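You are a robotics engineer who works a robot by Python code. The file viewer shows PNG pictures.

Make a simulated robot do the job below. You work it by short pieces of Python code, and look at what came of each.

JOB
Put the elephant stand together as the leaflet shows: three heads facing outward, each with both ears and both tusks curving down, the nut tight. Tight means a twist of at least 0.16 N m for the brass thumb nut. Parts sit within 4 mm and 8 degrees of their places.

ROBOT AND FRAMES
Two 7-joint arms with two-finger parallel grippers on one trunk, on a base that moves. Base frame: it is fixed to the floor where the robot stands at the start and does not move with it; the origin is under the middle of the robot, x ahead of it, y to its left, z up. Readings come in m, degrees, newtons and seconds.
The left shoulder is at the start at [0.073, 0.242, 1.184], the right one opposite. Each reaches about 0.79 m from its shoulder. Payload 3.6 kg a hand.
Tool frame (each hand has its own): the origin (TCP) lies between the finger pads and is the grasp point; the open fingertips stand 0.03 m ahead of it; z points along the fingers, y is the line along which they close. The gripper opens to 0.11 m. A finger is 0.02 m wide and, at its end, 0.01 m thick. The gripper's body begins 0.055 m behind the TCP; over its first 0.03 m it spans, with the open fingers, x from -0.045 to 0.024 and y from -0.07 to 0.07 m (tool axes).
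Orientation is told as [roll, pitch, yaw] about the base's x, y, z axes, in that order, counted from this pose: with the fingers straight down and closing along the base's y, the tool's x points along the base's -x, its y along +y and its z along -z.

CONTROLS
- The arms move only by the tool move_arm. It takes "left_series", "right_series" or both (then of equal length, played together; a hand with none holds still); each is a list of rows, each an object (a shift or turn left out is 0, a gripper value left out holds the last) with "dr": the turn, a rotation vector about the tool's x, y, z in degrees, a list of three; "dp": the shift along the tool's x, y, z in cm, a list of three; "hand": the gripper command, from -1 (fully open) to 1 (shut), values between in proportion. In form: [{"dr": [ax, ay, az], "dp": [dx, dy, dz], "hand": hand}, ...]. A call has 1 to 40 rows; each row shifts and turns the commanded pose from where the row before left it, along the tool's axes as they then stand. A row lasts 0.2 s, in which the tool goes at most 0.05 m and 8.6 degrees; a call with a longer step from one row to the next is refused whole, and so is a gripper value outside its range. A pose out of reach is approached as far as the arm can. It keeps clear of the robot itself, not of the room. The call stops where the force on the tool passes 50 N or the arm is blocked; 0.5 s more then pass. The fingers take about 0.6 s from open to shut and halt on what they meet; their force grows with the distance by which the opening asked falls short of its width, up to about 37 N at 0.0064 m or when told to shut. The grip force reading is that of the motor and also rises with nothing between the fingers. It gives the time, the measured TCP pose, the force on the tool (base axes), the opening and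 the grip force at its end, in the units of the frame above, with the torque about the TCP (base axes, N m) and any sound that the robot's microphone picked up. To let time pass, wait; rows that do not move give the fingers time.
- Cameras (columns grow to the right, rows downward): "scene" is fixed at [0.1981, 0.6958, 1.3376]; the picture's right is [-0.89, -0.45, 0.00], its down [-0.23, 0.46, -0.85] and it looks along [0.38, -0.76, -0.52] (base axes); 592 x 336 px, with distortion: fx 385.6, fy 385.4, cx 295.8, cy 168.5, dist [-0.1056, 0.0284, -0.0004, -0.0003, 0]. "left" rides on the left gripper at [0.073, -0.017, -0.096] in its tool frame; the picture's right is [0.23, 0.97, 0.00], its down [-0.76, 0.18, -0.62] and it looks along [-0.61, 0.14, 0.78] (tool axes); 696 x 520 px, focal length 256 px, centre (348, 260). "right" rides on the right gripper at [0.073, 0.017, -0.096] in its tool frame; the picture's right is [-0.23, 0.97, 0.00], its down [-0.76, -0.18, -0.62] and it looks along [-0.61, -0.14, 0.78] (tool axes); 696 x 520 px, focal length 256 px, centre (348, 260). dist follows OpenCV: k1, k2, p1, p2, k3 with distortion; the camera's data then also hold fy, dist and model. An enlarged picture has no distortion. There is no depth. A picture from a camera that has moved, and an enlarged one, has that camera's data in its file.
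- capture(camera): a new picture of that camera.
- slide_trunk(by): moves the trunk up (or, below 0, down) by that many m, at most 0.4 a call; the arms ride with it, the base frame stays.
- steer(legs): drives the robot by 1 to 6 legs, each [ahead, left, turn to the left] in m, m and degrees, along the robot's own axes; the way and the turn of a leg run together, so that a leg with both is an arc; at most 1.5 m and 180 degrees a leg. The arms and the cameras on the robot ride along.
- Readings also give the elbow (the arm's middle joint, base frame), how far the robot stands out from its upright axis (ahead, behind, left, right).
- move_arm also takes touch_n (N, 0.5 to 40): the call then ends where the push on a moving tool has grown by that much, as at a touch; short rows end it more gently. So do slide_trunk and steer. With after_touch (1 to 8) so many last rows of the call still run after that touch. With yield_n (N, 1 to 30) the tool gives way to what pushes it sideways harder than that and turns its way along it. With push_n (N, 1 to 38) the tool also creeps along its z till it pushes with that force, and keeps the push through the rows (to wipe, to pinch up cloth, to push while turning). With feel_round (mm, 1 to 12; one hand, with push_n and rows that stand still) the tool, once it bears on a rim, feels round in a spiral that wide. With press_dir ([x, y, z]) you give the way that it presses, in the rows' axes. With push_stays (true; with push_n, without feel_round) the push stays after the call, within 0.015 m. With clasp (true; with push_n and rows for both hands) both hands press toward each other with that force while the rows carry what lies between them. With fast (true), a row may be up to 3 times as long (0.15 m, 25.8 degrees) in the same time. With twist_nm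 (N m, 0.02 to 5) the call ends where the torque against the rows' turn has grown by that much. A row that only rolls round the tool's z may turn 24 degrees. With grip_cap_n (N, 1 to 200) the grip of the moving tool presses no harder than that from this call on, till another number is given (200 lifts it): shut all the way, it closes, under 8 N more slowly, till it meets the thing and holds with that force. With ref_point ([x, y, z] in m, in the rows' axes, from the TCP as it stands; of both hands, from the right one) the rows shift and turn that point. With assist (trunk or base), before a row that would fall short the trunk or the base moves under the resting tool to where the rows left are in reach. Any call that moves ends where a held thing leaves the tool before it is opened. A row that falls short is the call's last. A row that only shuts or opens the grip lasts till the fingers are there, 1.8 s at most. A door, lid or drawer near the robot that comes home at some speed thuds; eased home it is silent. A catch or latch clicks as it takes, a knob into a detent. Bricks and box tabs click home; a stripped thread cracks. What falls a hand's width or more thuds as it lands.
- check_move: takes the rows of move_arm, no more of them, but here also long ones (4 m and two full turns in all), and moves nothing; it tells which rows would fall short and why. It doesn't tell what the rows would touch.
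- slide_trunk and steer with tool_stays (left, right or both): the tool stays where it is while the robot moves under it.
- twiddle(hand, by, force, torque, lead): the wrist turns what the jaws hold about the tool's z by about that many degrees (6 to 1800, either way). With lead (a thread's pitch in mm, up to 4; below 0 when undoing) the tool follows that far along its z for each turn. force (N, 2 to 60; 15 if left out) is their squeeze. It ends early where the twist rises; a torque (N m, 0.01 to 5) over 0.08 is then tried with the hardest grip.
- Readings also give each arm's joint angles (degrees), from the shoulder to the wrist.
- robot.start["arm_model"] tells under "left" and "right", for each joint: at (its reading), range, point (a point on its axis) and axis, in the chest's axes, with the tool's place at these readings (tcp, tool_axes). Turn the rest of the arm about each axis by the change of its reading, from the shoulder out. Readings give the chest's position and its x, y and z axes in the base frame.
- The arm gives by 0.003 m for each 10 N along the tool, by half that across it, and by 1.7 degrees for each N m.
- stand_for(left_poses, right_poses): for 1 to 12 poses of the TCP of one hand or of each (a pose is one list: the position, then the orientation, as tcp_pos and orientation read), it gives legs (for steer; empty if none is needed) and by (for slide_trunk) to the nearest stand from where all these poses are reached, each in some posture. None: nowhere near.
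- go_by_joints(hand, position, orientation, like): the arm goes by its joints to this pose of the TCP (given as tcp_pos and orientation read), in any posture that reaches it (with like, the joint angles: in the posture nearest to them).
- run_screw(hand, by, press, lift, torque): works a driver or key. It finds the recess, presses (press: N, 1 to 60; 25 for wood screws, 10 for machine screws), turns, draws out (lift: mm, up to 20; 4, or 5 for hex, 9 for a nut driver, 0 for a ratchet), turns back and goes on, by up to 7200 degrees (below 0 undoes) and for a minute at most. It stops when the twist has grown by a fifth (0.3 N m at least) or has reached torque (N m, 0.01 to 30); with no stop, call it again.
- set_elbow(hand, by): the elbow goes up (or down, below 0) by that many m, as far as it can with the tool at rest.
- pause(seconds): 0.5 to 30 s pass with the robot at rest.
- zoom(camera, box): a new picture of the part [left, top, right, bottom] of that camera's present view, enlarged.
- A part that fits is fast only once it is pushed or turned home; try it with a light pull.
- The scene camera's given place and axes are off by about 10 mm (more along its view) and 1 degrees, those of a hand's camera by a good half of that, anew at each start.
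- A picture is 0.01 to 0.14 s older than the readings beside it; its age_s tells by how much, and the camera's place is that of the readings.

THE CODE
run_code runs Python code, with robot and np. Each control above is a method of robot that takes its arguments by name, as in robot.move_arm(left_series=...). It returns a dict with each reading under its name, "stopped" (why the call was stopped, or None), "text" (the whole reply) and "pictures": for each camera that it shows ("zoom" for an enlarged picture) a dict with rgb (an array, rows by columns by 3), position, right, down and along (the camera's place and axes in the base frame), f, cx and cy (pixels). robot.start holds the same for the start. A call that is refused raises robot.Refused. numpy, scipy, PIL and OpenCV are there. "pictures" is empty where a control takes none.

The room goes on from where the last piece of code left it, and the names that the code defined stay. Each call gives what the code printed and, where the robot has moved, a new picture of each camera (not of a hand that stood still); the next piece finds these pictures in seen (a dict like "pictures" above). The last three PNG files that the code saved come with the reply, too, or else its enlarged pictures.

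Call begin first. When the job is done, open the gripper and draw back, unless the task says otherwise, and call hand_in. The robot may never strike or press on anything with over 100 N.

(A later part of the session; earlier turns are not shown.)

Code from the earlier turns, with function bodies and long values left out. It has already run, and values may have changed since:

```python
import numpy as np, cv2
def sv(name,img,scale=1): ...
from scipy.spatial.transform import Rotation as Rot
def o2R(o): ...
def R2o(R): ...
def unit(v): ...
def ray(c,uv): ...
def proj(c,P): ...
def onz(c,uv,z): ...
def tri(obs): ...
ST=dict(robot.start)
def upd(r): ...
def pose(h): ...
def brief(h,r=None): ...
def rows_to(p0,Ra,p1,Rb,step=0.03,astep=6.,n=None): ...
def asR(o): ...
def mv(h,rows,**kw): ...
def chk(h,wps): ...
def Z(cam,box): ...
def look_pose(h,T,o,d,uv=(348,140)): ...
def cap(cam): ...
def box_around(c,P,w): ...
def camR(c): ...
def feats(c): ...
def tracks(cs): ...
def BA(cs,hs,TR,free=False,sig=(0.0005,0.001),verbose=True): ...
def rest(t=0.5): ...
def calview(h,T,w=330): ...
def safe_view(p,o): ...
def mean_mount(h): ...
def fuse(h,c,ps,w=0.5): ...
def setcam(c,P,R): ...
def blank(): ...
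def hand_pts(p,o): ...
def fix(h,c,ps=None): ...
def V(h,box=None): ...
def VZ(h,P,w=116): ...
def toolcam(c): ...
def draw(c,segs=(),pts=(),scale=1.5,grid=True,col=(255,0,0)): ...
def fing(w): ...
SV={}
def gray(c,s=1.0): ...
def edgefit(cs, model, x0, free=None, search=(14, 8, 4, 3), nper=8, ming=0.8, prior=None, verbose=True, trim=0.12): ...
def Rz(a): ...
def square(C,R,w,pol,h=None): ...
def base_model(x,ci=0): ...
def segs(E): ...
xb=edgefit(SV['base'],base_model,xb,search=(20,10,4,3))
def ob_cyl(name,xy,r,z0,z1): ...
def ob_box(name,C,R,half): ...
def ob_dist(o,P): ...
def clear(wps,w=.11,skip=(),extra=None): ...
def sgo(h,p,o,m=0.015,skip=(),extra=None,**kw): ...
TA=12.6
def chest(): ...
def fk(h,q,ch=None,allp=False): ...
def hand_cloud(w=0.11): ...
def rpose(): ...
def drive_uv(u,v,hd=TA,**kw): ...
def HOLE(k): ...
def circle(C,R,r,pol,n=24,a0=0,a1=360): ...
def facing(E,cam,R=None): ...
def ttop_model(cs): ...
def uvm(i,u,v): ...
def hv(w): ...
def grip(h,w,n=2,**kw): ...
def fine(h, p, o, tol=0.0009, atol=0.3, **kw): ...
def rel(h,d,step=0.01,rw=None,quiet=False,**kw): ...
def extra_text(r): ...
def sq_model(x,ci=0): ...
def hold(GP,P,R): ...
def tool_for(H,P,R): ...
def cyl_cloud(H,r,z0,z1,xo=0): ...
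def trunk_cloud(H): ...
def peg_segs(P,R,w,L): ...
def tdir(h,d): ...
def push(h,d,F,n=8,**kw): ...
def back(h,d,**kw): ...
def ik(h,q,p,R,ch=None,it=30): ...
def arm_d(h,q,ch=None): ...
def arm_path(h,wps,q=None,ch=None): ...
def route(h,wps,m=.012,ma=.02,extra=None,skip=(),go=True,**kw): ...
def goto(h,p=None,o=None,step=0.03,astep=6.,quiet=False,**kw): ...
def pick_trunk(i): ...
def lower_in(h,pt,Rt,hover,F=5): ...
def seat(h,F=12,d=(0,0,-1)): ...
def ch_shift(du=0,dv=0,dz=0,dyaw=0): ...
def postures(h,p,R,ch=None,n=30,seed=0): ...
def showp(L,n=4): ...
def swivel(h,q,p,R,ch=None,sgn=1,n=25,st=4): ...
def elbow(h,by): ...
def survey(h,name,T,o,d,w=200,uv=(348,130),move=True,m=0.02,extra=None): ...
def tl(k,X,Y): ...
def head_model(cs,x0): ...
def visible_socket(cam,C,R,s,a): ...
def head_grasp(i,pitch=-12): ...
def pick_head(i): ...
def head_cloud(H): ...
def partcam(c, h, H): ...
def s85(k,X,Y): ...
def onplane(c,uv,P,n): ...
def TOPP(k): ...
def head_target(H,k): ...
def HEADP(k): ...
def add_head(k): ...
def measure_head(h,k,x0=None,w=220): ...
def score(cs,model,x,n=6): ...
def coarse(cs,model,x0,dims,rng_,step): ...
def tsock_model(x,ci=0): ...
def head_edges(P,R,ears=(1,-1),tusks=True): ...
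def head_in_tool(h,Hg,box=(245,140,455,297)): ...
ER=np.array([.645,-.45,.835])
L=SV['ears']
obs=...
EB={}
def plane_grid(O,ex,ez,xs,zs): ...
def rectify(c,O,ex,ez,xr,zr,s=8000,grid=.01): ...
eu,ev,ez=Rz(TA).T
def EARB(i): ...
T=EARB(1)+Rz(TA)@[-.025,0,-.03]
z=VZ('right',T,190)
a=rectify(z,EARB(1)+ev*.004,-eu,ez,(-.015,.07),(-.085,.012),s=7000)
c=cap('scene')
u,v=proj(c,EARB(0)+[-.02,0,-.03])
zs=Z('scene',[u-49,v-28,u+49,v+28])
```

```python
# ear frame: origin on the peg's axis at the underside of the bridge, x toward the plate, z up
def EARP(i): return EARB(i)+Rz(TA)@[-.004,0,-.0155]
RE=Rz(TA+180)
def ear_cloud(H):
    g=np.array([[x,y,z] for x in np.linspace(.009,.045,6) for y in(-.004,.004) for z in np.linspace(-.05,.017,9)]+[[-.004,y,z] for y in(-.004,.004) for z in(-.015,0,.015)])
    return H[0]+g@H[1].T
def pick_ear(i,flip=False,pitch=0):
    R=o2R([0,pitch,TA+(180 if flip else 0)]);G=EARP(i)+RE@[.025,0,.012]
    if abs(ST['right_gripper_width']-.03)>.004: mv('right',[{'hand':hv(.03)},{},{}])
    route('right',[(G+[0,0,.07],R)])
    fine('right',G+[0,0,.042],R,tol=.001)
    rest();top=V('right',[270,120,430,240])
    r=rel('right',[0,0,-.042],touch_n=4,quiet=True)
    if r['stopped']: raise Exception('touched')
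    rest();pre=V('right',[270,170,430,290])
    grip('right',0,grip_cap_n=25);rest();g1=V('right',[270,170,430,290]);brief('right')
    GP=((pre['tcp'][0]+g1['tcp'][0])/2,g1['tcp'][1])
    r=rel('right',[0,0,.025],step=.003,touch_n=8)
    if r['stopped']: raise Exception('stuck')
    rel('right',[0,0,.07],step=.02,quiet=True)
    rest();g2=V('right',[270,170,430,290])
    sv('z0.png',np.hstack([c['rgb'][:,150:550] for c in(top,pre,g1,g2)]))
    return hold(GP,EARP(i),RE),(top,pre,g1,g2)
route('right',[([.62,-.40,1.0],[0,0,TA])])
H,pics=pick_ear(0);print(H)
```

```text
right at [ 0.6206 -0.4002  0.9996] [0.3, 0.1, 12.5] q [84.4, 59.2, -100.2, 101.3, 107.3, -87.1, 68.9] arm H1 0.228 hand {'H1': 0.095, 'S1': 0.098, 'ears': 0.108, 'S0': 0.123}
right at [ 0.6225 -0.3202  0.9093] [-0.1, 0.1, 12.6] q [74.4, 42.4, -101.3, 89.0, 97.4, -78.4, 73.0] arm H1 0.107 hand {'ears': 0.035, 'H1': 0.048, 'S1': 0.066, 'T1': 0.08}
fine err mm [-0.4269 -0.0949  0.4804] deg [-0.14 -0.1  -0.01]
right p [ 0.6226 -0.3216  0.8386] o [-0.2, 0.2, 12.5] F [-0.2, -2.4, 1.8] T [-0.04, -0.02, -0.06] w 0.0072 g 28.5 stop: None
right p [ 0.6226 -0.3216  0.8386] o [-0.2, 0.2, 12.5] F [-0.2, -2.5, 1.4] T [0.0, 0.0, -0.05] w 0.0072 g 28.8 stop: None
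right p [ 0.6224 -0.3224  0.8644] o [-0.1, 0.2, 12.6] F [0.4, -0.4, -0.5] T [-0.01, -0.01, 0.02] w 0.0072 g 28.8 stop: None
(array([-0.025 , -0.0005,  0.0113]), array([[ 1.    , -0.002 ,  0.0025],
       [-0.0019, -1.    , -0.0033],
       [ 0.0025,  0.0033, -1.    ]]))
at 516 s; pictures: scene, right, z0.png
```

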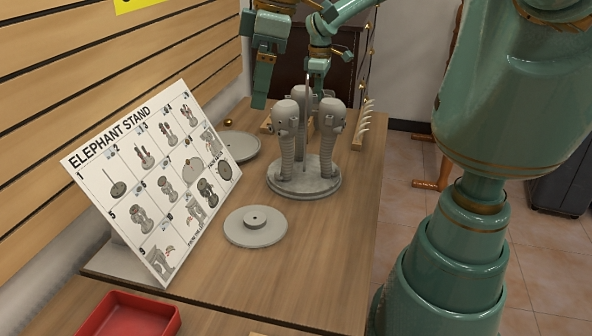

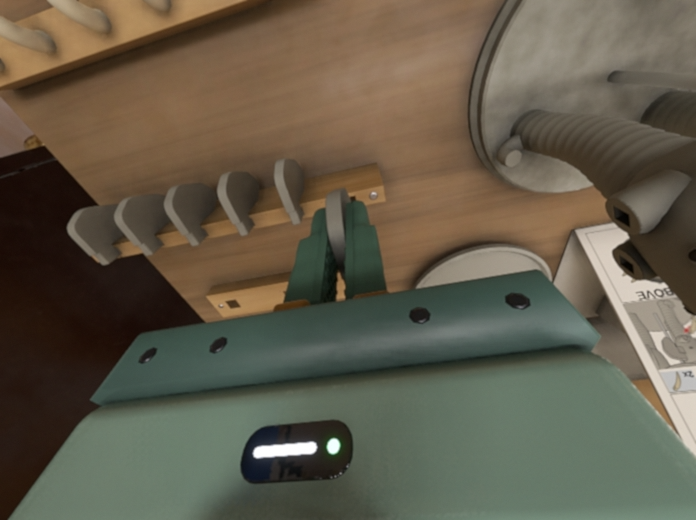

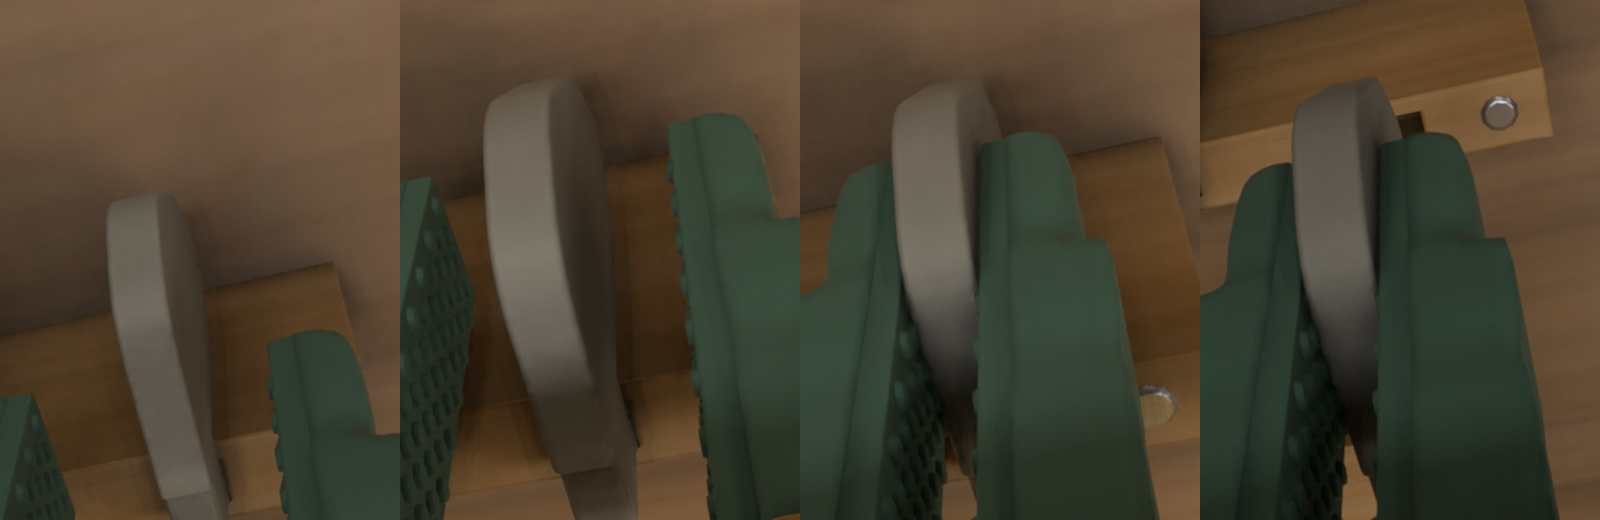

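```python
EX=ear_cloud(H)
IP=np.array([.60,-.27,1.17]);IR=o2R([0,0,TA])
route('right',[([.62,-.34,1.12],IR),(IP,IR)],extra=EX)
T=IP+IR@H[0]
for o in([-85,0,TA],[-75,0,TA],[-70,-15,TA]):
    pl=look_pose('left',T,o,.26,(348,150));print(pl);route('left',[(pl,o)],go=False)
```

```text
right at [ 0.6001 -0.2736  1.1701] [0.3, -0.1, 12.5] q [107.1, 43.1, -98.4, 104.7, 133.9, -106.8, 94.4] arm rod 0.299 hand {'ears': 0.028, 'H1': 0.047, 'S1': 0.065, 'tusks': 0.085}
[ 0.5965 -0.1137  1.1707]
{'rod': 0.042, 'H2': 0.094, 'H1': 0.101, 'H0': 0.109} ({'H2': 0.157, 'rod': 0.17, 'S2': 0.184}, array([  61.,   28.,  -65.,   91.,  -58.,   43., -172.]), np.float64(0.0001)) every row is in reach
[ 0.5974 -0.118   1.1972]
{'rod': 0.064, 'H2': 0.113, 'H1': 0.125, 'H0': 0.129} ({'rod': 0.203, 'H2': 0.21, 'S2': 0.237}, array([  73.,   30.,  -72.,   94.,  -67.,   43., -155.]), np.float64(0.0)) every row is in reach
[ 0.5851 -0.1248  1.2098]
{'rod': 0.076, 'H2': 0.124, 'H1': 0.137, 'H0': 0.14} ({'rod': 0.216, 'H2': 0.236, 'H0': 0.256}, array([  78.,   32.,  -77.,  102.,  -80.,   36., -148.]), np.float64(0.0)) every row is in reach
at 519 s; pictures: scene, right
```

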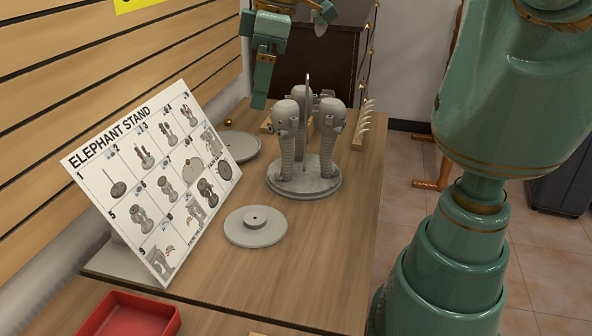

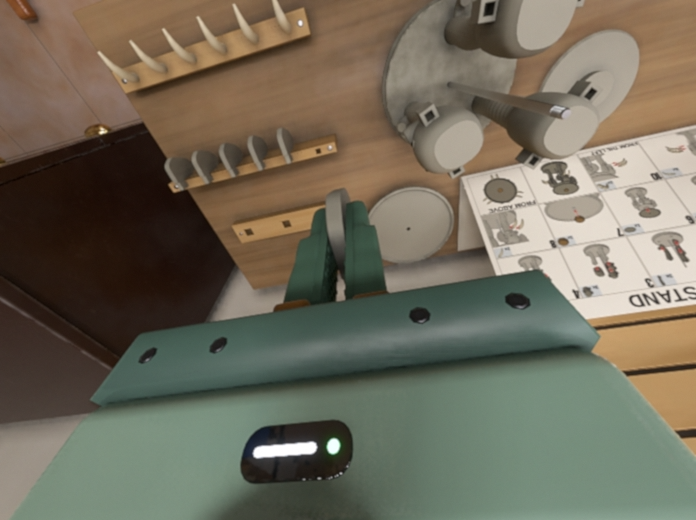

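```python
o=[-78,0,TA];route('left',[([.55,.1,1.22],[-60,0,TA]),(look_pose('left',T,o,.28,(348,150)),o)])
def intool(c,h):
    p,R=V(h)['tcp'];return setcam(c,R.T@(c['position']-p),R.T@camR(c))
rest();z=intool(VZ('left',T+IR@[.02,0,0],140),'right')
X_,Y_,Z_=np.eye(3)
sv('z0.png',rectify(z,np.array([0,.004,0]),X_,-Z_,(-.045,.035),(-.07,.02),s=9000,grid=.005))
```

```text
left at [ 0.5858 -0.1007  1.1943] [-77.9, 0.1, 12.6] q [67.0, 32.7, -67.0, 96.6, -66.6, 45.0, -158.6] arm H2 0.206 hand {'rod': 0.065, 'H2': 0.125, 'H1': 0.126, 'H0': 0.135}
at 523 s; pictures: scene, left, z0.png
```

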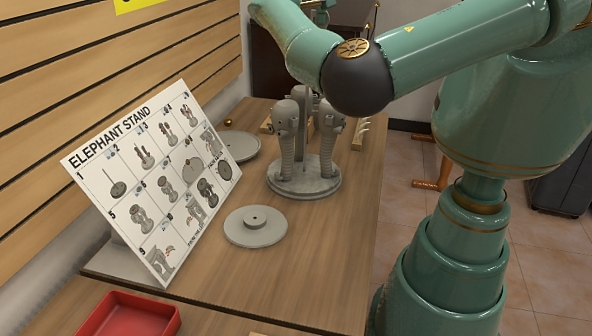

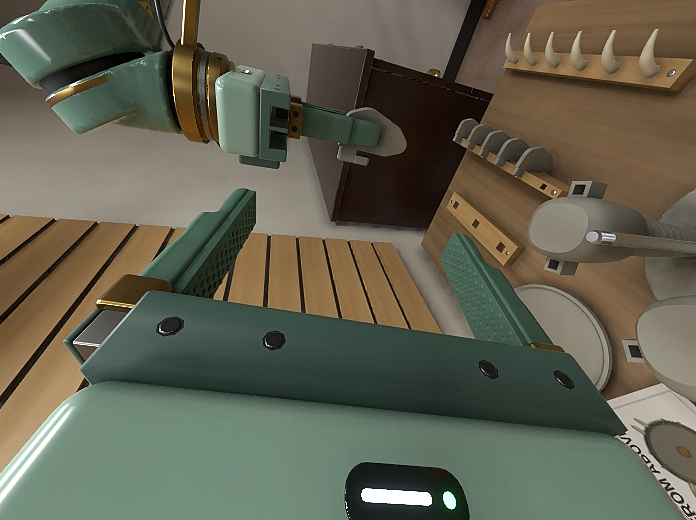

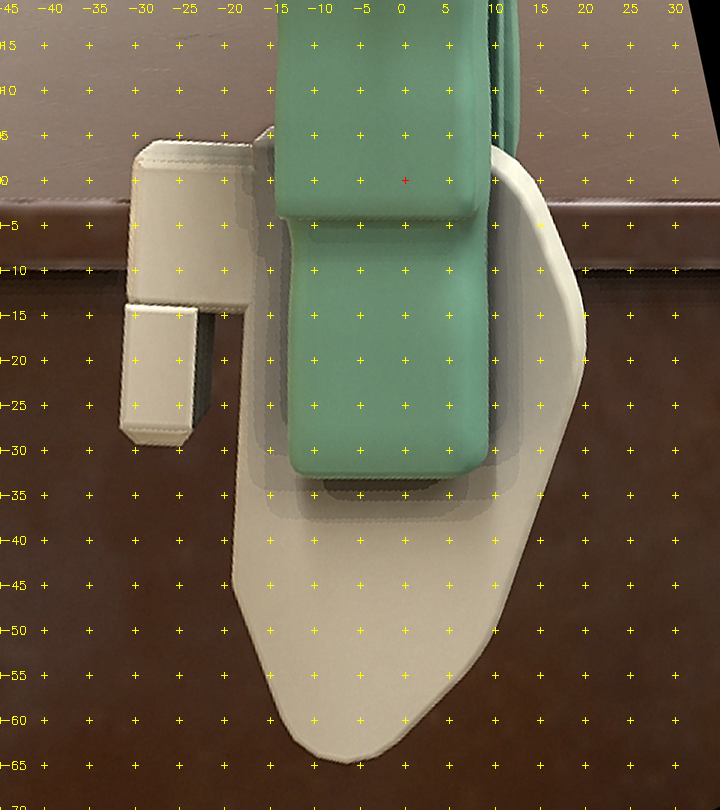

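```python
def earH(x): return np.array([x[0],0,x[1]]),np.diag([1.,-1,-1])@Rot.from_euler('y',x[2],degrees=True).as_matrix()
EARL=[((-3.95,-1),(-3.95,-13),(0,-7)),((3.95,-1),(3.95,-13),(0,-7)),((9.45,-3),(9.45,-16),(20,-15)),((9.45,-16),(9.45,-29),(20,-15)),((10,-32),(15,-43.3),(22,-30)),((-3.9,2),(-3.9,13),(3,7))]
def ear_model(x,ci=0):
    P,R=earH(x);f=lambda q:P+R@np.array([q[0],-3.9,q[1]])/1000
    E=[(f(a),f(b),f(i),-1) for a,b,i in EARL]
    E.append((f((-2,-15.3))+[0,-.0013,0],f((2,-15.3))+[0,-.0013,0],f((0,-7)),-1))
    return E
def finger_model(x,ci=0):
    g=lambda a,y,b:np.array([x[0]+a,y,x[1]+b])
    return [(g(.01,.0039,.008),g(.01,.0039,.025),g(0,.004,.015),1),(g(-.0098,.012,.008),g(-.0098,.012,.025),g(0,.004,.015),1),(g(-.006,.012,.0298),g(.006,.012,.0298),g(0,.004,.015),1)]
def fit_ear(z,x0=(-.027,.0138,3)):
    x,s=coarse([z],ear_model,x0,(0,1,2),(.003,.003,2),(.0005,.001,2))
    x=edgefit([z],ear_model,x,search=(4,3),verbose=False);f=edgefit([z],finger_model,[0,0],search=(8,4,3),verbose=False)
    print('ear',x*[1000,1000,1],'score',round(s,2),'finger',f*1000);im=draw(z,segs(ear_model(x))+segs(finger_model(f)),scale=1,grid=False)
    x=x.copy();x[:2]-=f;print('  rel. to finger',x*[1000,1000,1]);return x,im
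x1,im1=fit_ear(z)
OBSO=[-80,0,TA];OBSP=look_pose('left',T,OBSO,.55,(348,150));print(OBSP)
route('left',[(OBSP,OBSO)])
def inspect_ear():
    rest();z=intool(VZ('left',pose('right')[0]+[0,0,-.02],116),'right');return fit_ear(z)
x2,im2=inspect_ear();sv('z0.png',np.hstack([im1,im2]))
```

```text
ear [-27.236   14.5588   2.7242] score 1.0 finger [0.0082 1.6573]
  rel. to finger [-27.2442  12.9015   2.7242]
[0.4649 0.1345 1.2498]
left at [0.4683 0.1365 1.2486] [-80.1, 0.0, 12.7] q [30.4, 49.8, -5.3, 107.0, -79.2, 94.7, -172.2] arm shelf 0.252 hand {'rod': 0.064, 'H2': 0.124, 'H1': 0.125, 'H0': 0.133}
ear [-28.0737  13.9947   2.7431] score 1.0 finger [-0.5099  1.5256]
  rel. to finger [-27.5638  12.4691   2.7431]
at 525 s; pictures: scene, left, z0.png
```

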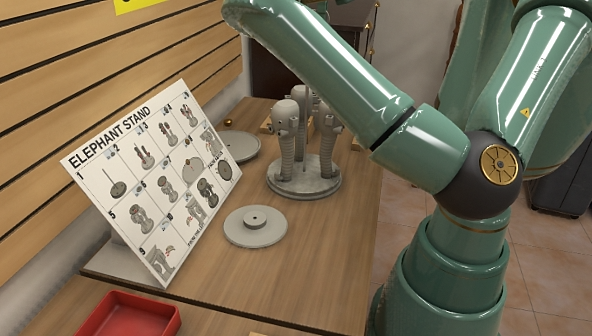

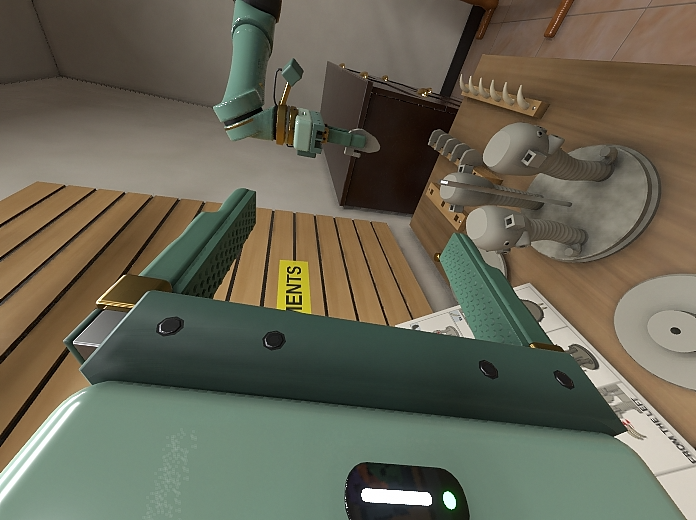

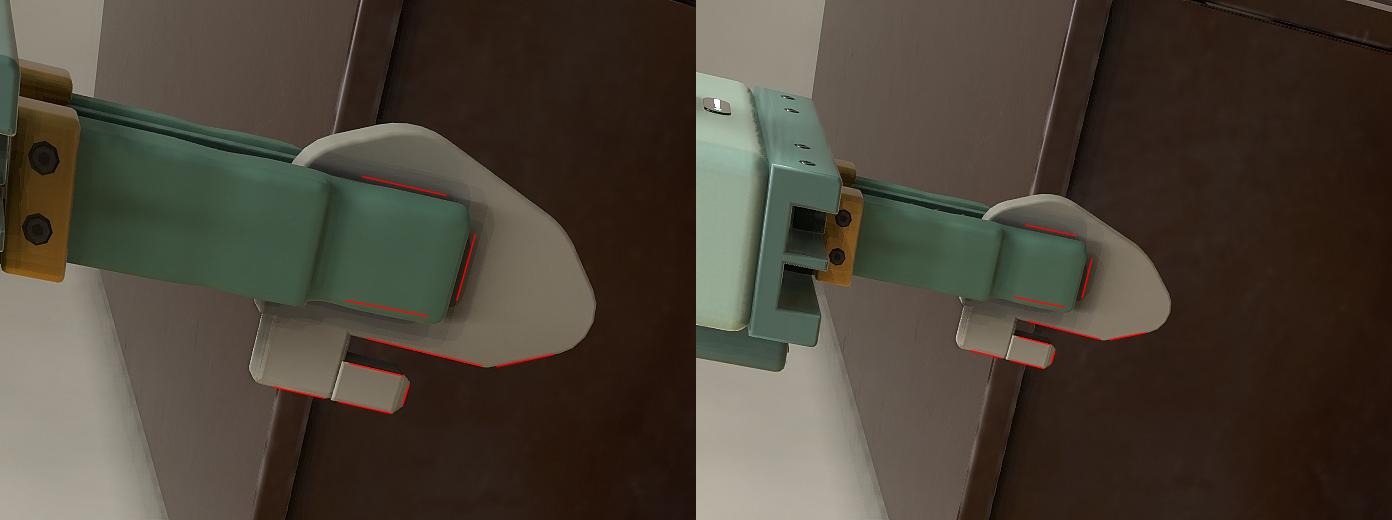

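```python
def chan(c,w):
    d={k:v for k,v in c.items() if not k.startswith('g')};r=c['rgb'].astype(float);s=r.sum(2)+30
    d['rgb']=np.repeat(((r@np.array(w,float))/s*400)[...,None],3,2);return d
def fit_ear(z,x0=(-.027,.0138,3)):
    x,s=coarse([z],ear_model,x0,(0,1,2),(.003,.003,2),(.0005,.001,2))
    x=edgefit([z],ear_model,x,search=(4,3),verbose=False);f=edgefit([chan(z,[1,-1,0])],finger_model,[0,0],search=(10,5,3),verbose=False)
    print('ear',x*[1000,1000,1],'score',round(s,2),'finger',f*1000);im=draw(z,segs(ear_model(x))+segs(finger_model(f)),scale=1,grid=False)
    x=x.copy();x[:2]-=f;print('  rel. to finger',x*[1000,1000,1]);return x,im
x1,im1=fit_ear(z);x2,im2=inspect_ear();sv('z0.png',np.hstack([im1[100:450,150:650],im2[100:450,150:650]]))
HX={k:np.r_[HEADP(k)+[0,0,-.001],xb[3]+120*k] for k in range(3)}
def ear_seat(k,s): Rh=Rz(HX[k][3]);return HX[k][:3]+Rh@[0,s*.0349,0],Rz(HX[k][3]+90*s)
H=earH(x2)
for k in range(3):
    for s in(1,-1):
        pt,Rt=tool_for(H,*ear_seat(k,s));print(k,s,pt,R2o(Rt).round(0),clear([(pt,Rt)],.008))
```

```text
ear [-27.236   14.5588   2.7242] score 1.0 finger [-0.9437  0.3812]
  rel. to finger [-26.2923  14.1775   2.7242]
ear [-28.1866  13.9303   2.7504] score 1.0 finger [-2.0043 -0.3423]
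  rel. to finger [-26.1823  14.2726   2.7504]
0 1 [ 0.4986 -0.173   0.99  ] [ 0.  3. 96.] {'S0': 0.007, 'H0': 0.019, 'rod': 0.023, 'T0': 0.039}
0 -1 [ 0.4854 -0.053   0.99  ] [  0.   3. -84.] {'S0': 0.007, 'H0': 0.019, 'rod': 0.023, 'T0': 0.04}
1 1 [ 0.652  -0.1268  0.99  ] [   0.    3. -144.] {'S1': 0.007, 'H1': 0.019, 'rod': 0.023, 'T1': 0.04}
1 -1 [ 0.5547 -0.1982  0.99  ] [ 0.  3. 36.] {'S1': 0.007, 'H1': 0.019, 'rod': 0.023, 'T1': 0.04}
2 1 [ 0.5353 -0.0171  0.99  ] [ -0.   3. -24.] {'S2': 0.007, 'H2': 0.019, 'rod': 0.023, 'T2': 0.04}
2 -1 [ 0.6458 -0.0657  0.99  ] [  0.   3. 156.] {'S2': 0.007, 'H2': 0.019, 'rod': 0.024, 'T2': 0.04}
at 526 s; pictures: scene, z0.png
```

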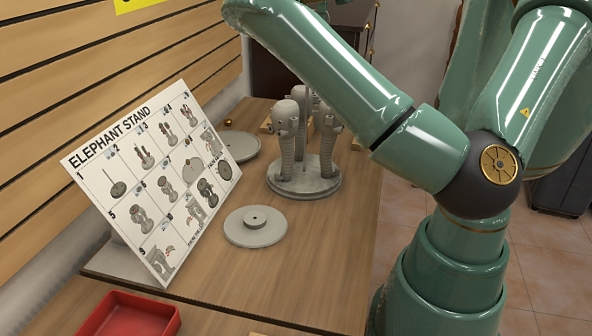

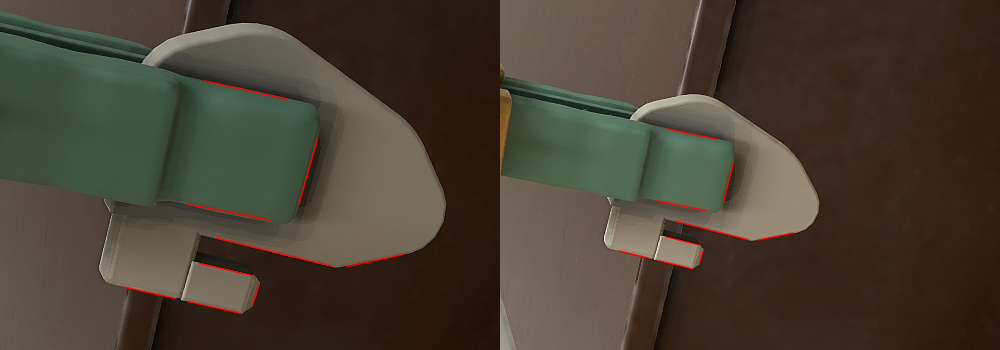

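```python
EX=ear_cloud(H);k,s=1,-1
pt,Rt=tool_for(H,*ear_seat(k,s))
route('right',[(pt+[0,0,.08]+Rt@[0,.03,0],Rt)],extra=EX)
def sock_model(Rs):
    def m(x,ci=0):
        R=Rs@Rz(x[3]);return square(x[:3],R,.0086,1)
    return m
def see_sock(h,P,Rs,w=116):
    z=VZ(h,P,w);m=sock_model(Rs);x,sc=coarse([z],m,np.r_[P,0],(0,1),(.004,.004),(.0005,.0005));x=edgefit([z],m,x,free=[0,1,3],search=(4,3),verbose=False)
    p,R=z['tcp'];return x,sc,z,x[:3]-p
Ps,Rs=ear_seat(k,s)
rest();x,sc,z,rv=see_sock('right',Ps,Rs);print(x,sc,(x[:3]-Ps)*1000);sv('z0.png',draw(z,segs(sock_model(Rs)(x)),scale=1,grid=False))
cum=np.zeros(3);rv0=rv
for d in([0,0,-.01],[0,0,.01],[.002,0,0],[0,-.002,0],[-.002,.002,0],[0,0,.02],[0,0,-.02],[.0007,0,0],[-.0007,0,0]):
    rel('right',d,quiet=True);cum+=d;rest();x,sc,z,rv=see_sock('right',Ps,Rs)
    print(d,'move err by vision',((rv0-rv-cum)[:2]*1000).round(2),'socket by readings',((x[:2]-Ps[:2])*1000).round(2),round(sc,2),R2o(z['tcp'][1]).round(2))
```

```text
right at [ 0.5369 -0.1744  1.0713] [-0.3, 2.9, 36.2] q [93.9, 26.6, -98.9, 105.6, 121.1, -100.3, 85.8] arm rod 0.165 hand {'H1': 0.016, 'H0': 0.031, 'S1': 0.034, 'S0': 0.042}
[  0.5689  -0.1837   0.9745 -12.2847] 0.25662939174599575 [-6.2459 -0.5151  0.    ]
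[0, 0, -0.01] move err by vision [2.91 0.19] socket by readings [-9.33 -0.27] 0.24 [-0.23  2.84 36.24]
[0, 0, 0.01] move err by vision [-0.47 -0.22] socket by readings [-4.59  0.04] 0.35 [-0.27  2.87 36.24]
[0.002, 0, 0] move err by vision [-2.37 -0.2 ] socket by readings [-1.95 -0.28] 0.45 [-0.26  2.88 36.24]
[0, -0.002, 0] move err by vision [-3.13  1.64] socket by readings [-2.27 -0.9 ] 0.48 [-0.23  2.83 36.19]
[-0.002, 0.002, 0] move err by vision [-0.76 -0.2 ] socket by readings [-4.24 -0.44] 0.38 [-0.27  2.86 36.21]
[0, 0, 0.02] move err by vision [-6.44  0.15] socket by readings [ 0.51 -0.34] 0.68 [-0.3   2.92 36.22]
[0, 0, -0.02] move err by vision [-0.99 -0.47] socket by readings [-4.09  1.05] 0.49 [-0.22  2.82 36.33]
[0.0007, 0, 0] move err by vision [-2.02 -0.42] socket by readings [-3.06  2.65] 0.5 [-0.29  2.8  36.3 ]
[-0.0007, 0, 0] move err by vision [-1.23 -0.45] socket by readings [-3.94  1.68] 0.47 [-0.28  2.8  36.3 ]
at 538 s; pictures: scene, right, z0.png
```

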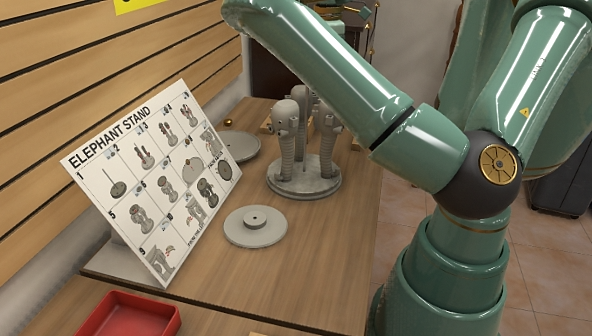

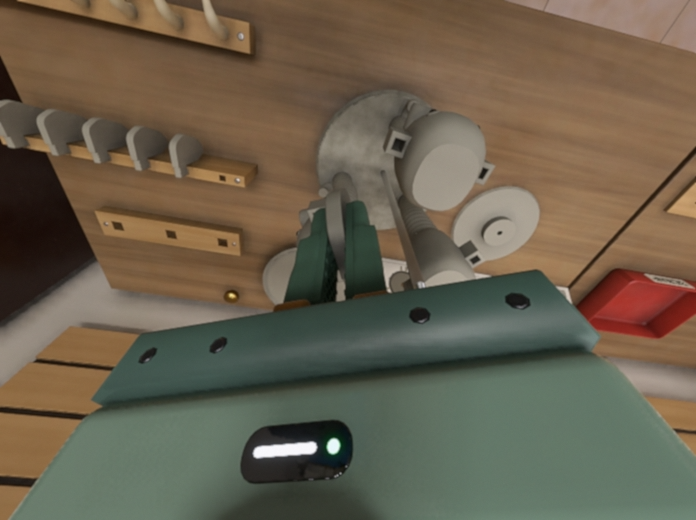

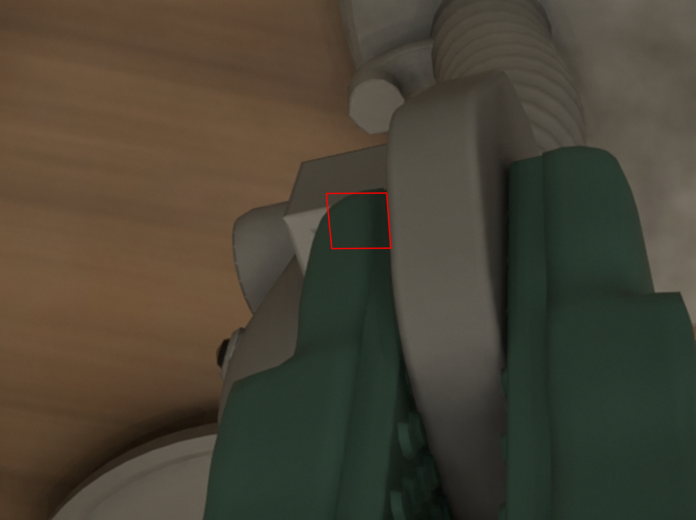

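```python
route('right',[(pt+[0,0,.08]+Rt@[0,-.03,0],Rt)],extra=EX,m=.008)
rest();x,sc,z,rv=see_sock('right',Ps,Rs);print(x,sc,(x[:3]-Ps)*1000);sv('z0.png',draw(z,segs(sock_model(Rs)(x)),scale=1,grid=False))
cum=np.zeros(3);rv0=rv
for d in([0,0,-.01],[0,0,.01],[.002,0,0],[0,-.002,0],[-.002,.002,0],[0,0,.02],[0,0,-.02],[.0007,0,0],[-.0007,0,0]):
    rel('right',d,quiet=True);cum+=d;rest();x,sc,z,rv=see_sock('right',Ps,Rs)
    print(d,'move err by vision',((rv0-rv-cum)[:2]*1000).round(2),'socket by readings',((x[:2]-Ps[:2])*1000).round(2),round(sc,2),R2o(z['tcp'][1]).round(2))
```

```text
right at [ 0.5735 -0.2212  1.0713] [0.3, 2.7, 36.3] q [93.3, 34.4, -98.4, 103.9, 121.1, -100.6, 76.5] arm rod 0.182 hand {'H1': 0.016, 'S1': 0.03, 'H0': 0.031, 'rod': 0.043}
[ 0.5756 -0.1826  0.9745 -0.0597] 0.998794832994195 [0.4534 0.5418 0.    ]
[0, 0, -0.01] move err by vision [0.1  0.63] socket by readings [-0.47  0.32] 1.0 [ 0.16  2.83 36.19]
[0, 0, 0.01] move err by vision [ 0.33 -0.55] socket by readings [-0.4  -0.37] 1.0 [ 0.2   2.85 36.22]
[0.002, 0, 0] move err by vision [ 0.34 -0.77] socket by readings [0.38 0.24] 1.0 [ 0.17  2.82 36.2 ]
[0, -0.002, 0] move err by vision [ 0.51 -0.35] socket by readings [-0.04 -0.28] 1.0 [ 0.22  2.83 36.26]
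[-0.002, 0.002, 0] move err by vision [ 1.1  -0.85] socket by readings [-0.63  0.25] 1.0 [ 0.18  2.81 36.23]
[0, 0, 0.02] move err by vision [ 1.06 -0.37] socket by readings [-0.3   0.29] 1.0 [ 0.21  2.81 36.24]
[0, 0, -0.02] move err by vision [ 0.9  -0.39] socket by readings [0.76 0.2 ] 0.99 [ 0.18  2.84 36.19]
[0.0007, 0, 0] move err by vision [ 0.8  -0.16] socket by readings [0.26 0.91] 1.0 [ 0.17  2.83 36.19]
[-0.0007, 0, 0] move err by vision [ 1.81 -0.13] socket by readings [-0.48  0.27] 1.0 [ 0.19  2.84 36.23]
at 549 s; pictures: scene, right, z0.png
```

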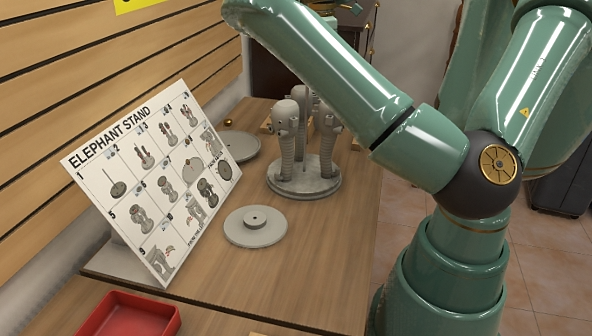

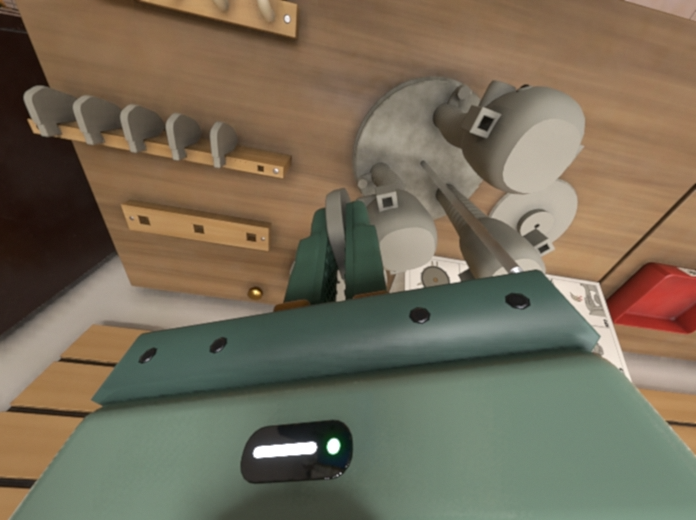

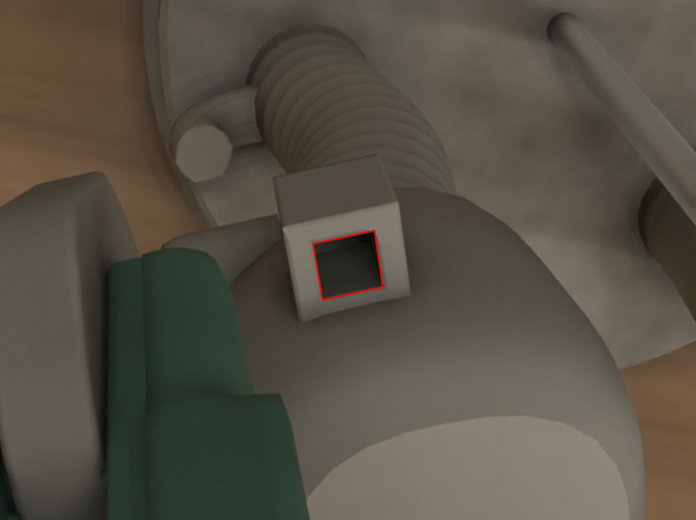

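```python
def insert_down(h,pt,Rt,hover,F=2.5,tries=5,over=.003):
    fine(h,pt+[0,0,hover],Rt,tol=.0008)
    offs=[(0,0),(1,0),(-1,0),(0,1),(0,-1),(1,1),(-1,-1),(1,-1),(-1,1)]
    for t in range(tries):
        zc=pose(h)[0][2]-pt[2]
        r=rel(h,[0,0,-zc-over],step=.002,touch_n=F,quiet=True);rest()
        e=(V(h)['tcp'][0]-pt);print('try',t,'stopped' if r['stopped'] else 'no touch','offset mm',(e*1000).round(1),'F',ST[h+'_wrist_force'],'T',ST[h+'_wrist_torque'])
        if e[2]<.0025: return True
        if e[2]<hover-.009: return False
        tgt=Rt@np.r_[offs[t],0]*.0012
        rel(h,[0,0,.003],quiet=True);rel(h,[tgt[0]-e[0],tgt[1]-e[1],0],quiet=True);rest()
    return False
route('right',[(pt+[0,0,.075],Rt)],extra=EX,m=.008)
goto('right',pt+[0,0,.03],Rt,step=.01,touch_n=3,quiet=True)
ok=insert_down('right',pt,Rt,.019);print(ok)
z=VZ('left',Ps,116);sv('z0.png',z['rgb'])
```

```text
right at [ 0.5541 -0.1994  1.0642] [0.2, 2.8, 36.2] q [93.2, 30.8, -99.5, 105.3, 119.9, -99.1, 80.8] arm rod 0.166 hand {'H1': 0.014, 'S1': 0.024, 'H0': 0.06, 'rod': 0.062}
fine err mm [-1.064   0.7283  0.5812] deg [ 0.27 -0.25 -0.11]
try 0 stopped offset mm [-1.   0.3  0.5] F [-0.9, -0.5, 0.2] T [0.0, -0.02, 0.02]
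True
at 560 s; pictures: scene, right, z0.png
```

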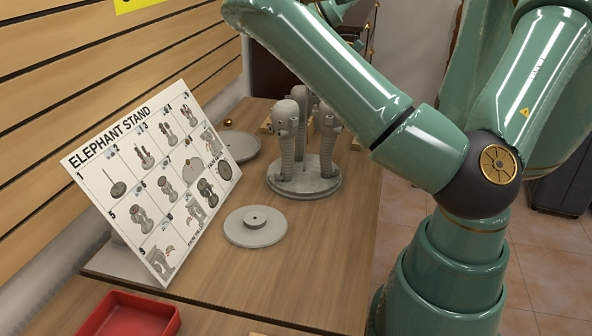

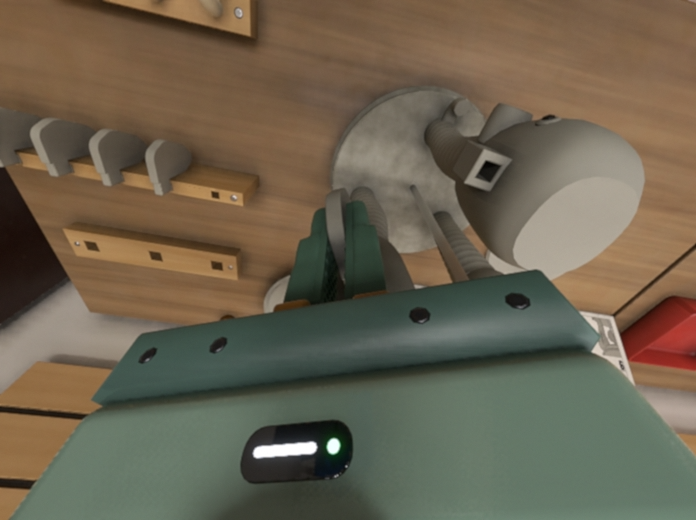

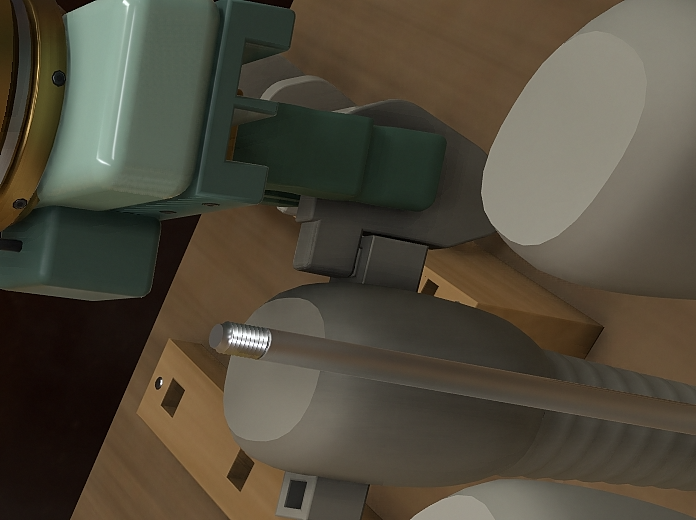

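```python
seat('right',5)
z1=VZ('left',Ps,116)
grip('right',.026)
rel('right',[0,0,.06],step=.01,quiet=True);rest()
def add_ear(k,s):
    P,R=ear_seat(k,s);ob_box(f'E{k}{s}',P+R@[.022,0,-.017],R,[.026,.004,.034])
add_ear(k,s)
z=VZ('left',Ps,116);sv('z0.png',np.hstack([z1['rgb'][50:400,200:600],z['rgb'][50:400,200:600]]),1.5)
```

```text
push moved [ 0.2  0.  -0.2] []
right p [ 0.5538 -0.198   0.9897] o [-0.4, 2.5, 36.7] F [-1.2, -1.6, 5.3] T [0.04, -0.07, 0.0] w 0.0072 g 29.1 stop: None
right p [ 0.5533 -0.1983  0.9896] o [-0.4, 2.5, 36.7] F [0.2, -0.7, 2.8] T [0.07, -0.03, -0.03] w 0.0072 g 29.3 stop: None
right p [ 0.5537 -0.1975  0.9883] o [-0.4, 2.5, 36.8] F [0.0, -0.3, 0.4] T [0.06, -0.01, -0.01] w 0.0261 g 0.0 stop: None
at 566 s; pictures: scene, right, z0.png
```

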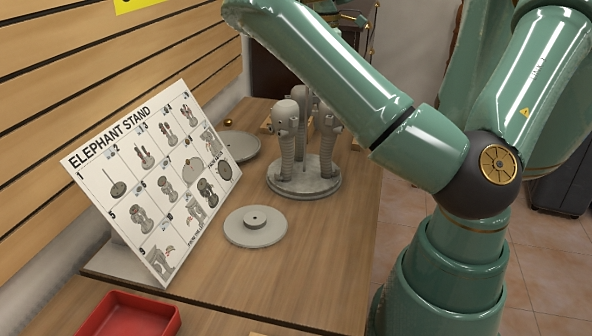

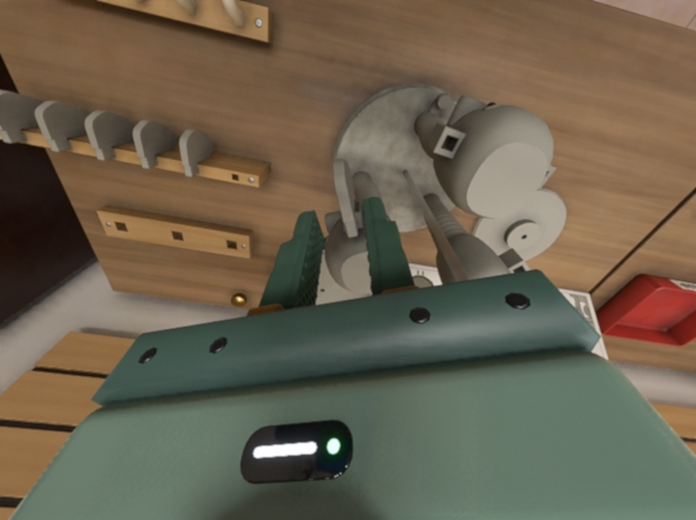

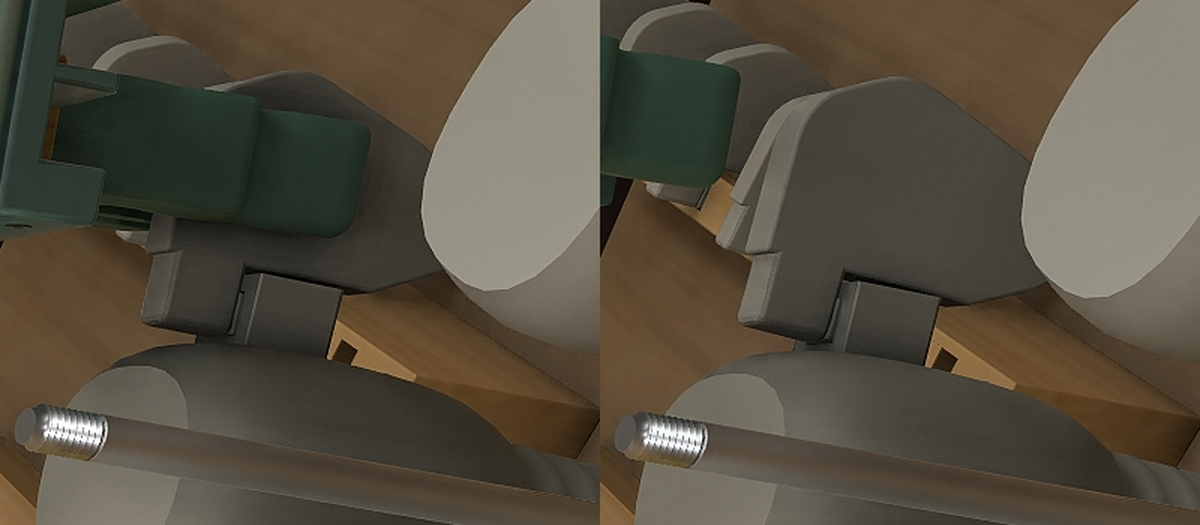

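```python
route('left',[([.47,.24,1.22],[-70,0,TA+8])])
def fetch_ear(i,flip=False):
    global H,EX
    p,R=pose('right');y=R2o(R)[2]
    H0,_=pick_ear(i,flip)
    EX=ear_cloud(H0);Ri=pose('right')[1]
    p=pose('right')[0]
    route('right',[([p[0]-.01,p[1],1.1],Ri),(IP,Ri)],extra=EX)
    x,im=inspect_ear();sv('z0.png',im[100:450,150:650]);H=earH(x);EX=ear_cloud(H);return x
def yaw_path(p0,y0,p1,y1,Rend=None):
    n=int(abs(y1-y0)/80)+1;w=[(p0+(p1-p0)*j/n,[0,0,y0+(y1-y0)*j/n]) for j in range(1,n+1)]
    if Rend is not None: w[-1]=(p1,Rend)
    return w
def place_ear(k,s,yaw,y0=TA):
    Ps,Rs=ear_seat(k,s);pt,Rt=tool_for(H,Ps,Rs)
    w=yaw_path(pose('right')[0],y0,np.r_[pt[:2],1.15],yaw,Rt)+[(pt+[0,0,.08],Rt)]
    route('right',w,extra=EX,m=.008)
    ac=arm_path('right',[(pt,Rt)]);cl=clear([(pt+[0,0,.08],Rt),(pt,Rt)],.026);print(ac,cl,chk('right',[(pt,Rt)]))
    if min(ac[0].values())<.025: raise Exception('arm near')
    r=goto('right',pt+[0,0,.03],Rt,step=.01,touch_n=3,quiet=True)
    if r['stopped']: raise Exception('touched on the way down')
    ok=insert_down('right',pt,Rt,.019)
    if not ok: raise Exception('not seated')
    seat('right',4);grip('right',.026);rel('right',[0,0,.06],step=.01,quiet=True);rest();add_ear(k,s)
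    z=VZ('right',Ps+Rs@[.01,0,0],150);sv('z1.png',z['rgb']);return pt,Rt
def leave_ear(yaw,i):
    p=pose('right')[0];route('right',[(np.r_[p[:2],1.13],pose('right')[1])]+yaw_path(np.r_[p[:2],1.13],yaw,np.r_[EARP(i)[:2],1.1]+[-.02,0,0],TA),m=.008)
leave_ear(36,1)
fetch_ear(1)
place_ear(0,1,96.3)
```

```text
{'shelf': 0.227, 'H2': 0.236, 'S2': 0.256, 'rod': 0.265} ({'shelf': 0.238, 'spindle': 0.277, 'table': 0.322}, array([  18.,   53.,   -4.,  101.,  -79.,   95., -172.]), np.float64(0.0892)) left hand would fall short: row 1, 2 (row 1: joint 7 at its end (1 is at the shoulder); short by 0.025 m and 4.0 degrees; another posture of the arm reaches the last pose; with assist the robot looks for a place from which the rows are in reach)
Traceback (most recent call last):
  File "code85", line 2, in <module>
    route('left',[([.47,.24,1.22],[-70,0,TA+8])])
    ~~~~~^^^^^^^^^^^^^^^^^^^^^^^^^^^^^^^^^^^^^^^^
  File "code40", line 31, in route
    if go: raise Exception('route refused')
           ^^^^^^^^^^^^^^^^^^^^^^^^^^^^^^^^
Exception: route refused
at 566 s; pictures: scene
```

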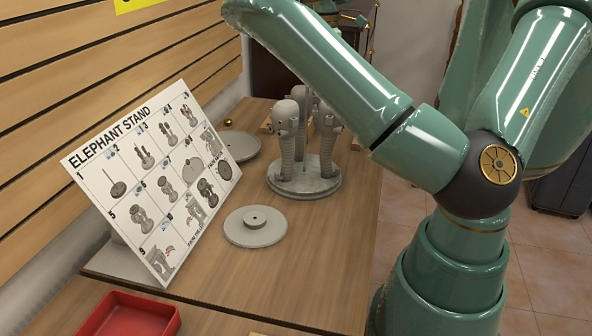

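```python
def lookR(z,x):
    z=unit(z);x=unit(np.array(x,float)-z*(z@x));return np.stack([x,np.cross(z,x),z],1)
T=IP+[0,0,-.02]
for xh in([-1,0,0],[-1,0,-1],[-1,0,1],[0,0,-1]):
    R=lookR(-ev+[0,0,-.15],xh);pl=look_pose('left',T,R,.66,(348,130));print(xh,pl);route('left',[(pl,R)],go=False)
```

```text
[-1, 0, 0] [0.4259 0.2467 1.2427]
{'shelf': 0.194, 'H2': 0.236, 'S2': 0.256, 'rod': 0.265} ({'shelf': 0.255, 'spindle': 0.276, 'table': 0.302}, array([   1.,   50.,   -5.,  114.,  -79.,   95., -172.]), np.float64(0.2411)) left hand would fall short: row 1, 2 (row 1: joint 7 at its end (1 is at the shoulder); short by 0.039 m and 4.0 degrees; another posture of the arm reaches the last pose; with assist the robot looks for a place from which the rows are in reach)
[-1, 0, -1] [0.4328 0.2548 1.2   ]
{'shelf': 0.163, 'H2': 0.236, 'S2': 0.256, 'rod': 0.265} ({'shelf': 0.262, 'spindle': 0.279, 'table': 0.298}, array([ -32.,   50.,   -5.,  143.,  -79.,   95., -172.]), np.float64(0.4881)) left hand would fall short: row 1, 2, 3 (row 1: joint 7 at its end (1 is at the shoulder); short by 0.041 m and 15.0 degrees; another posture of the arm reaches the last pose; with assist the robot looks for a place from which the rows are in reach)
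[-1, 0, 1] [0.4524 0.2469 1.2801]
{'shelf': 0.225, 'H2': 0.236, 'S2': 0.256, 'rod': 0.265} ({'shelf': 0.22, 'spindle': 0.283, 'table': 0.33}, array([  35.,   62.,   -7.,   89.,  -72.,  111., -146.]), np.float64(0.0)) every row is in reach
[0, 0, -1] [0.4667 0.2662 1.1755]
{'shelf': 0.151, 'H2': 0.236, 'S2': 0.256, 'spindle': 0.258} ({'shelf': 0.26, 'spindle': 0.278, 'table': 0.285}, array([ -43.,   50.,   -5.,  144.,  -79.,   95., -172.]), np.float64(0.5802)) left hand would fall short: row 1, 2, 3, 4, 5 (row 1: joint 7 at its end (1 is at the shoulder); short by 0.027 m and 17.0 degrees; another posture of the arm reaches the last pose; with assist the robot looks for a place from which the rows are in reach)
at 566 s; pictures: scene
```

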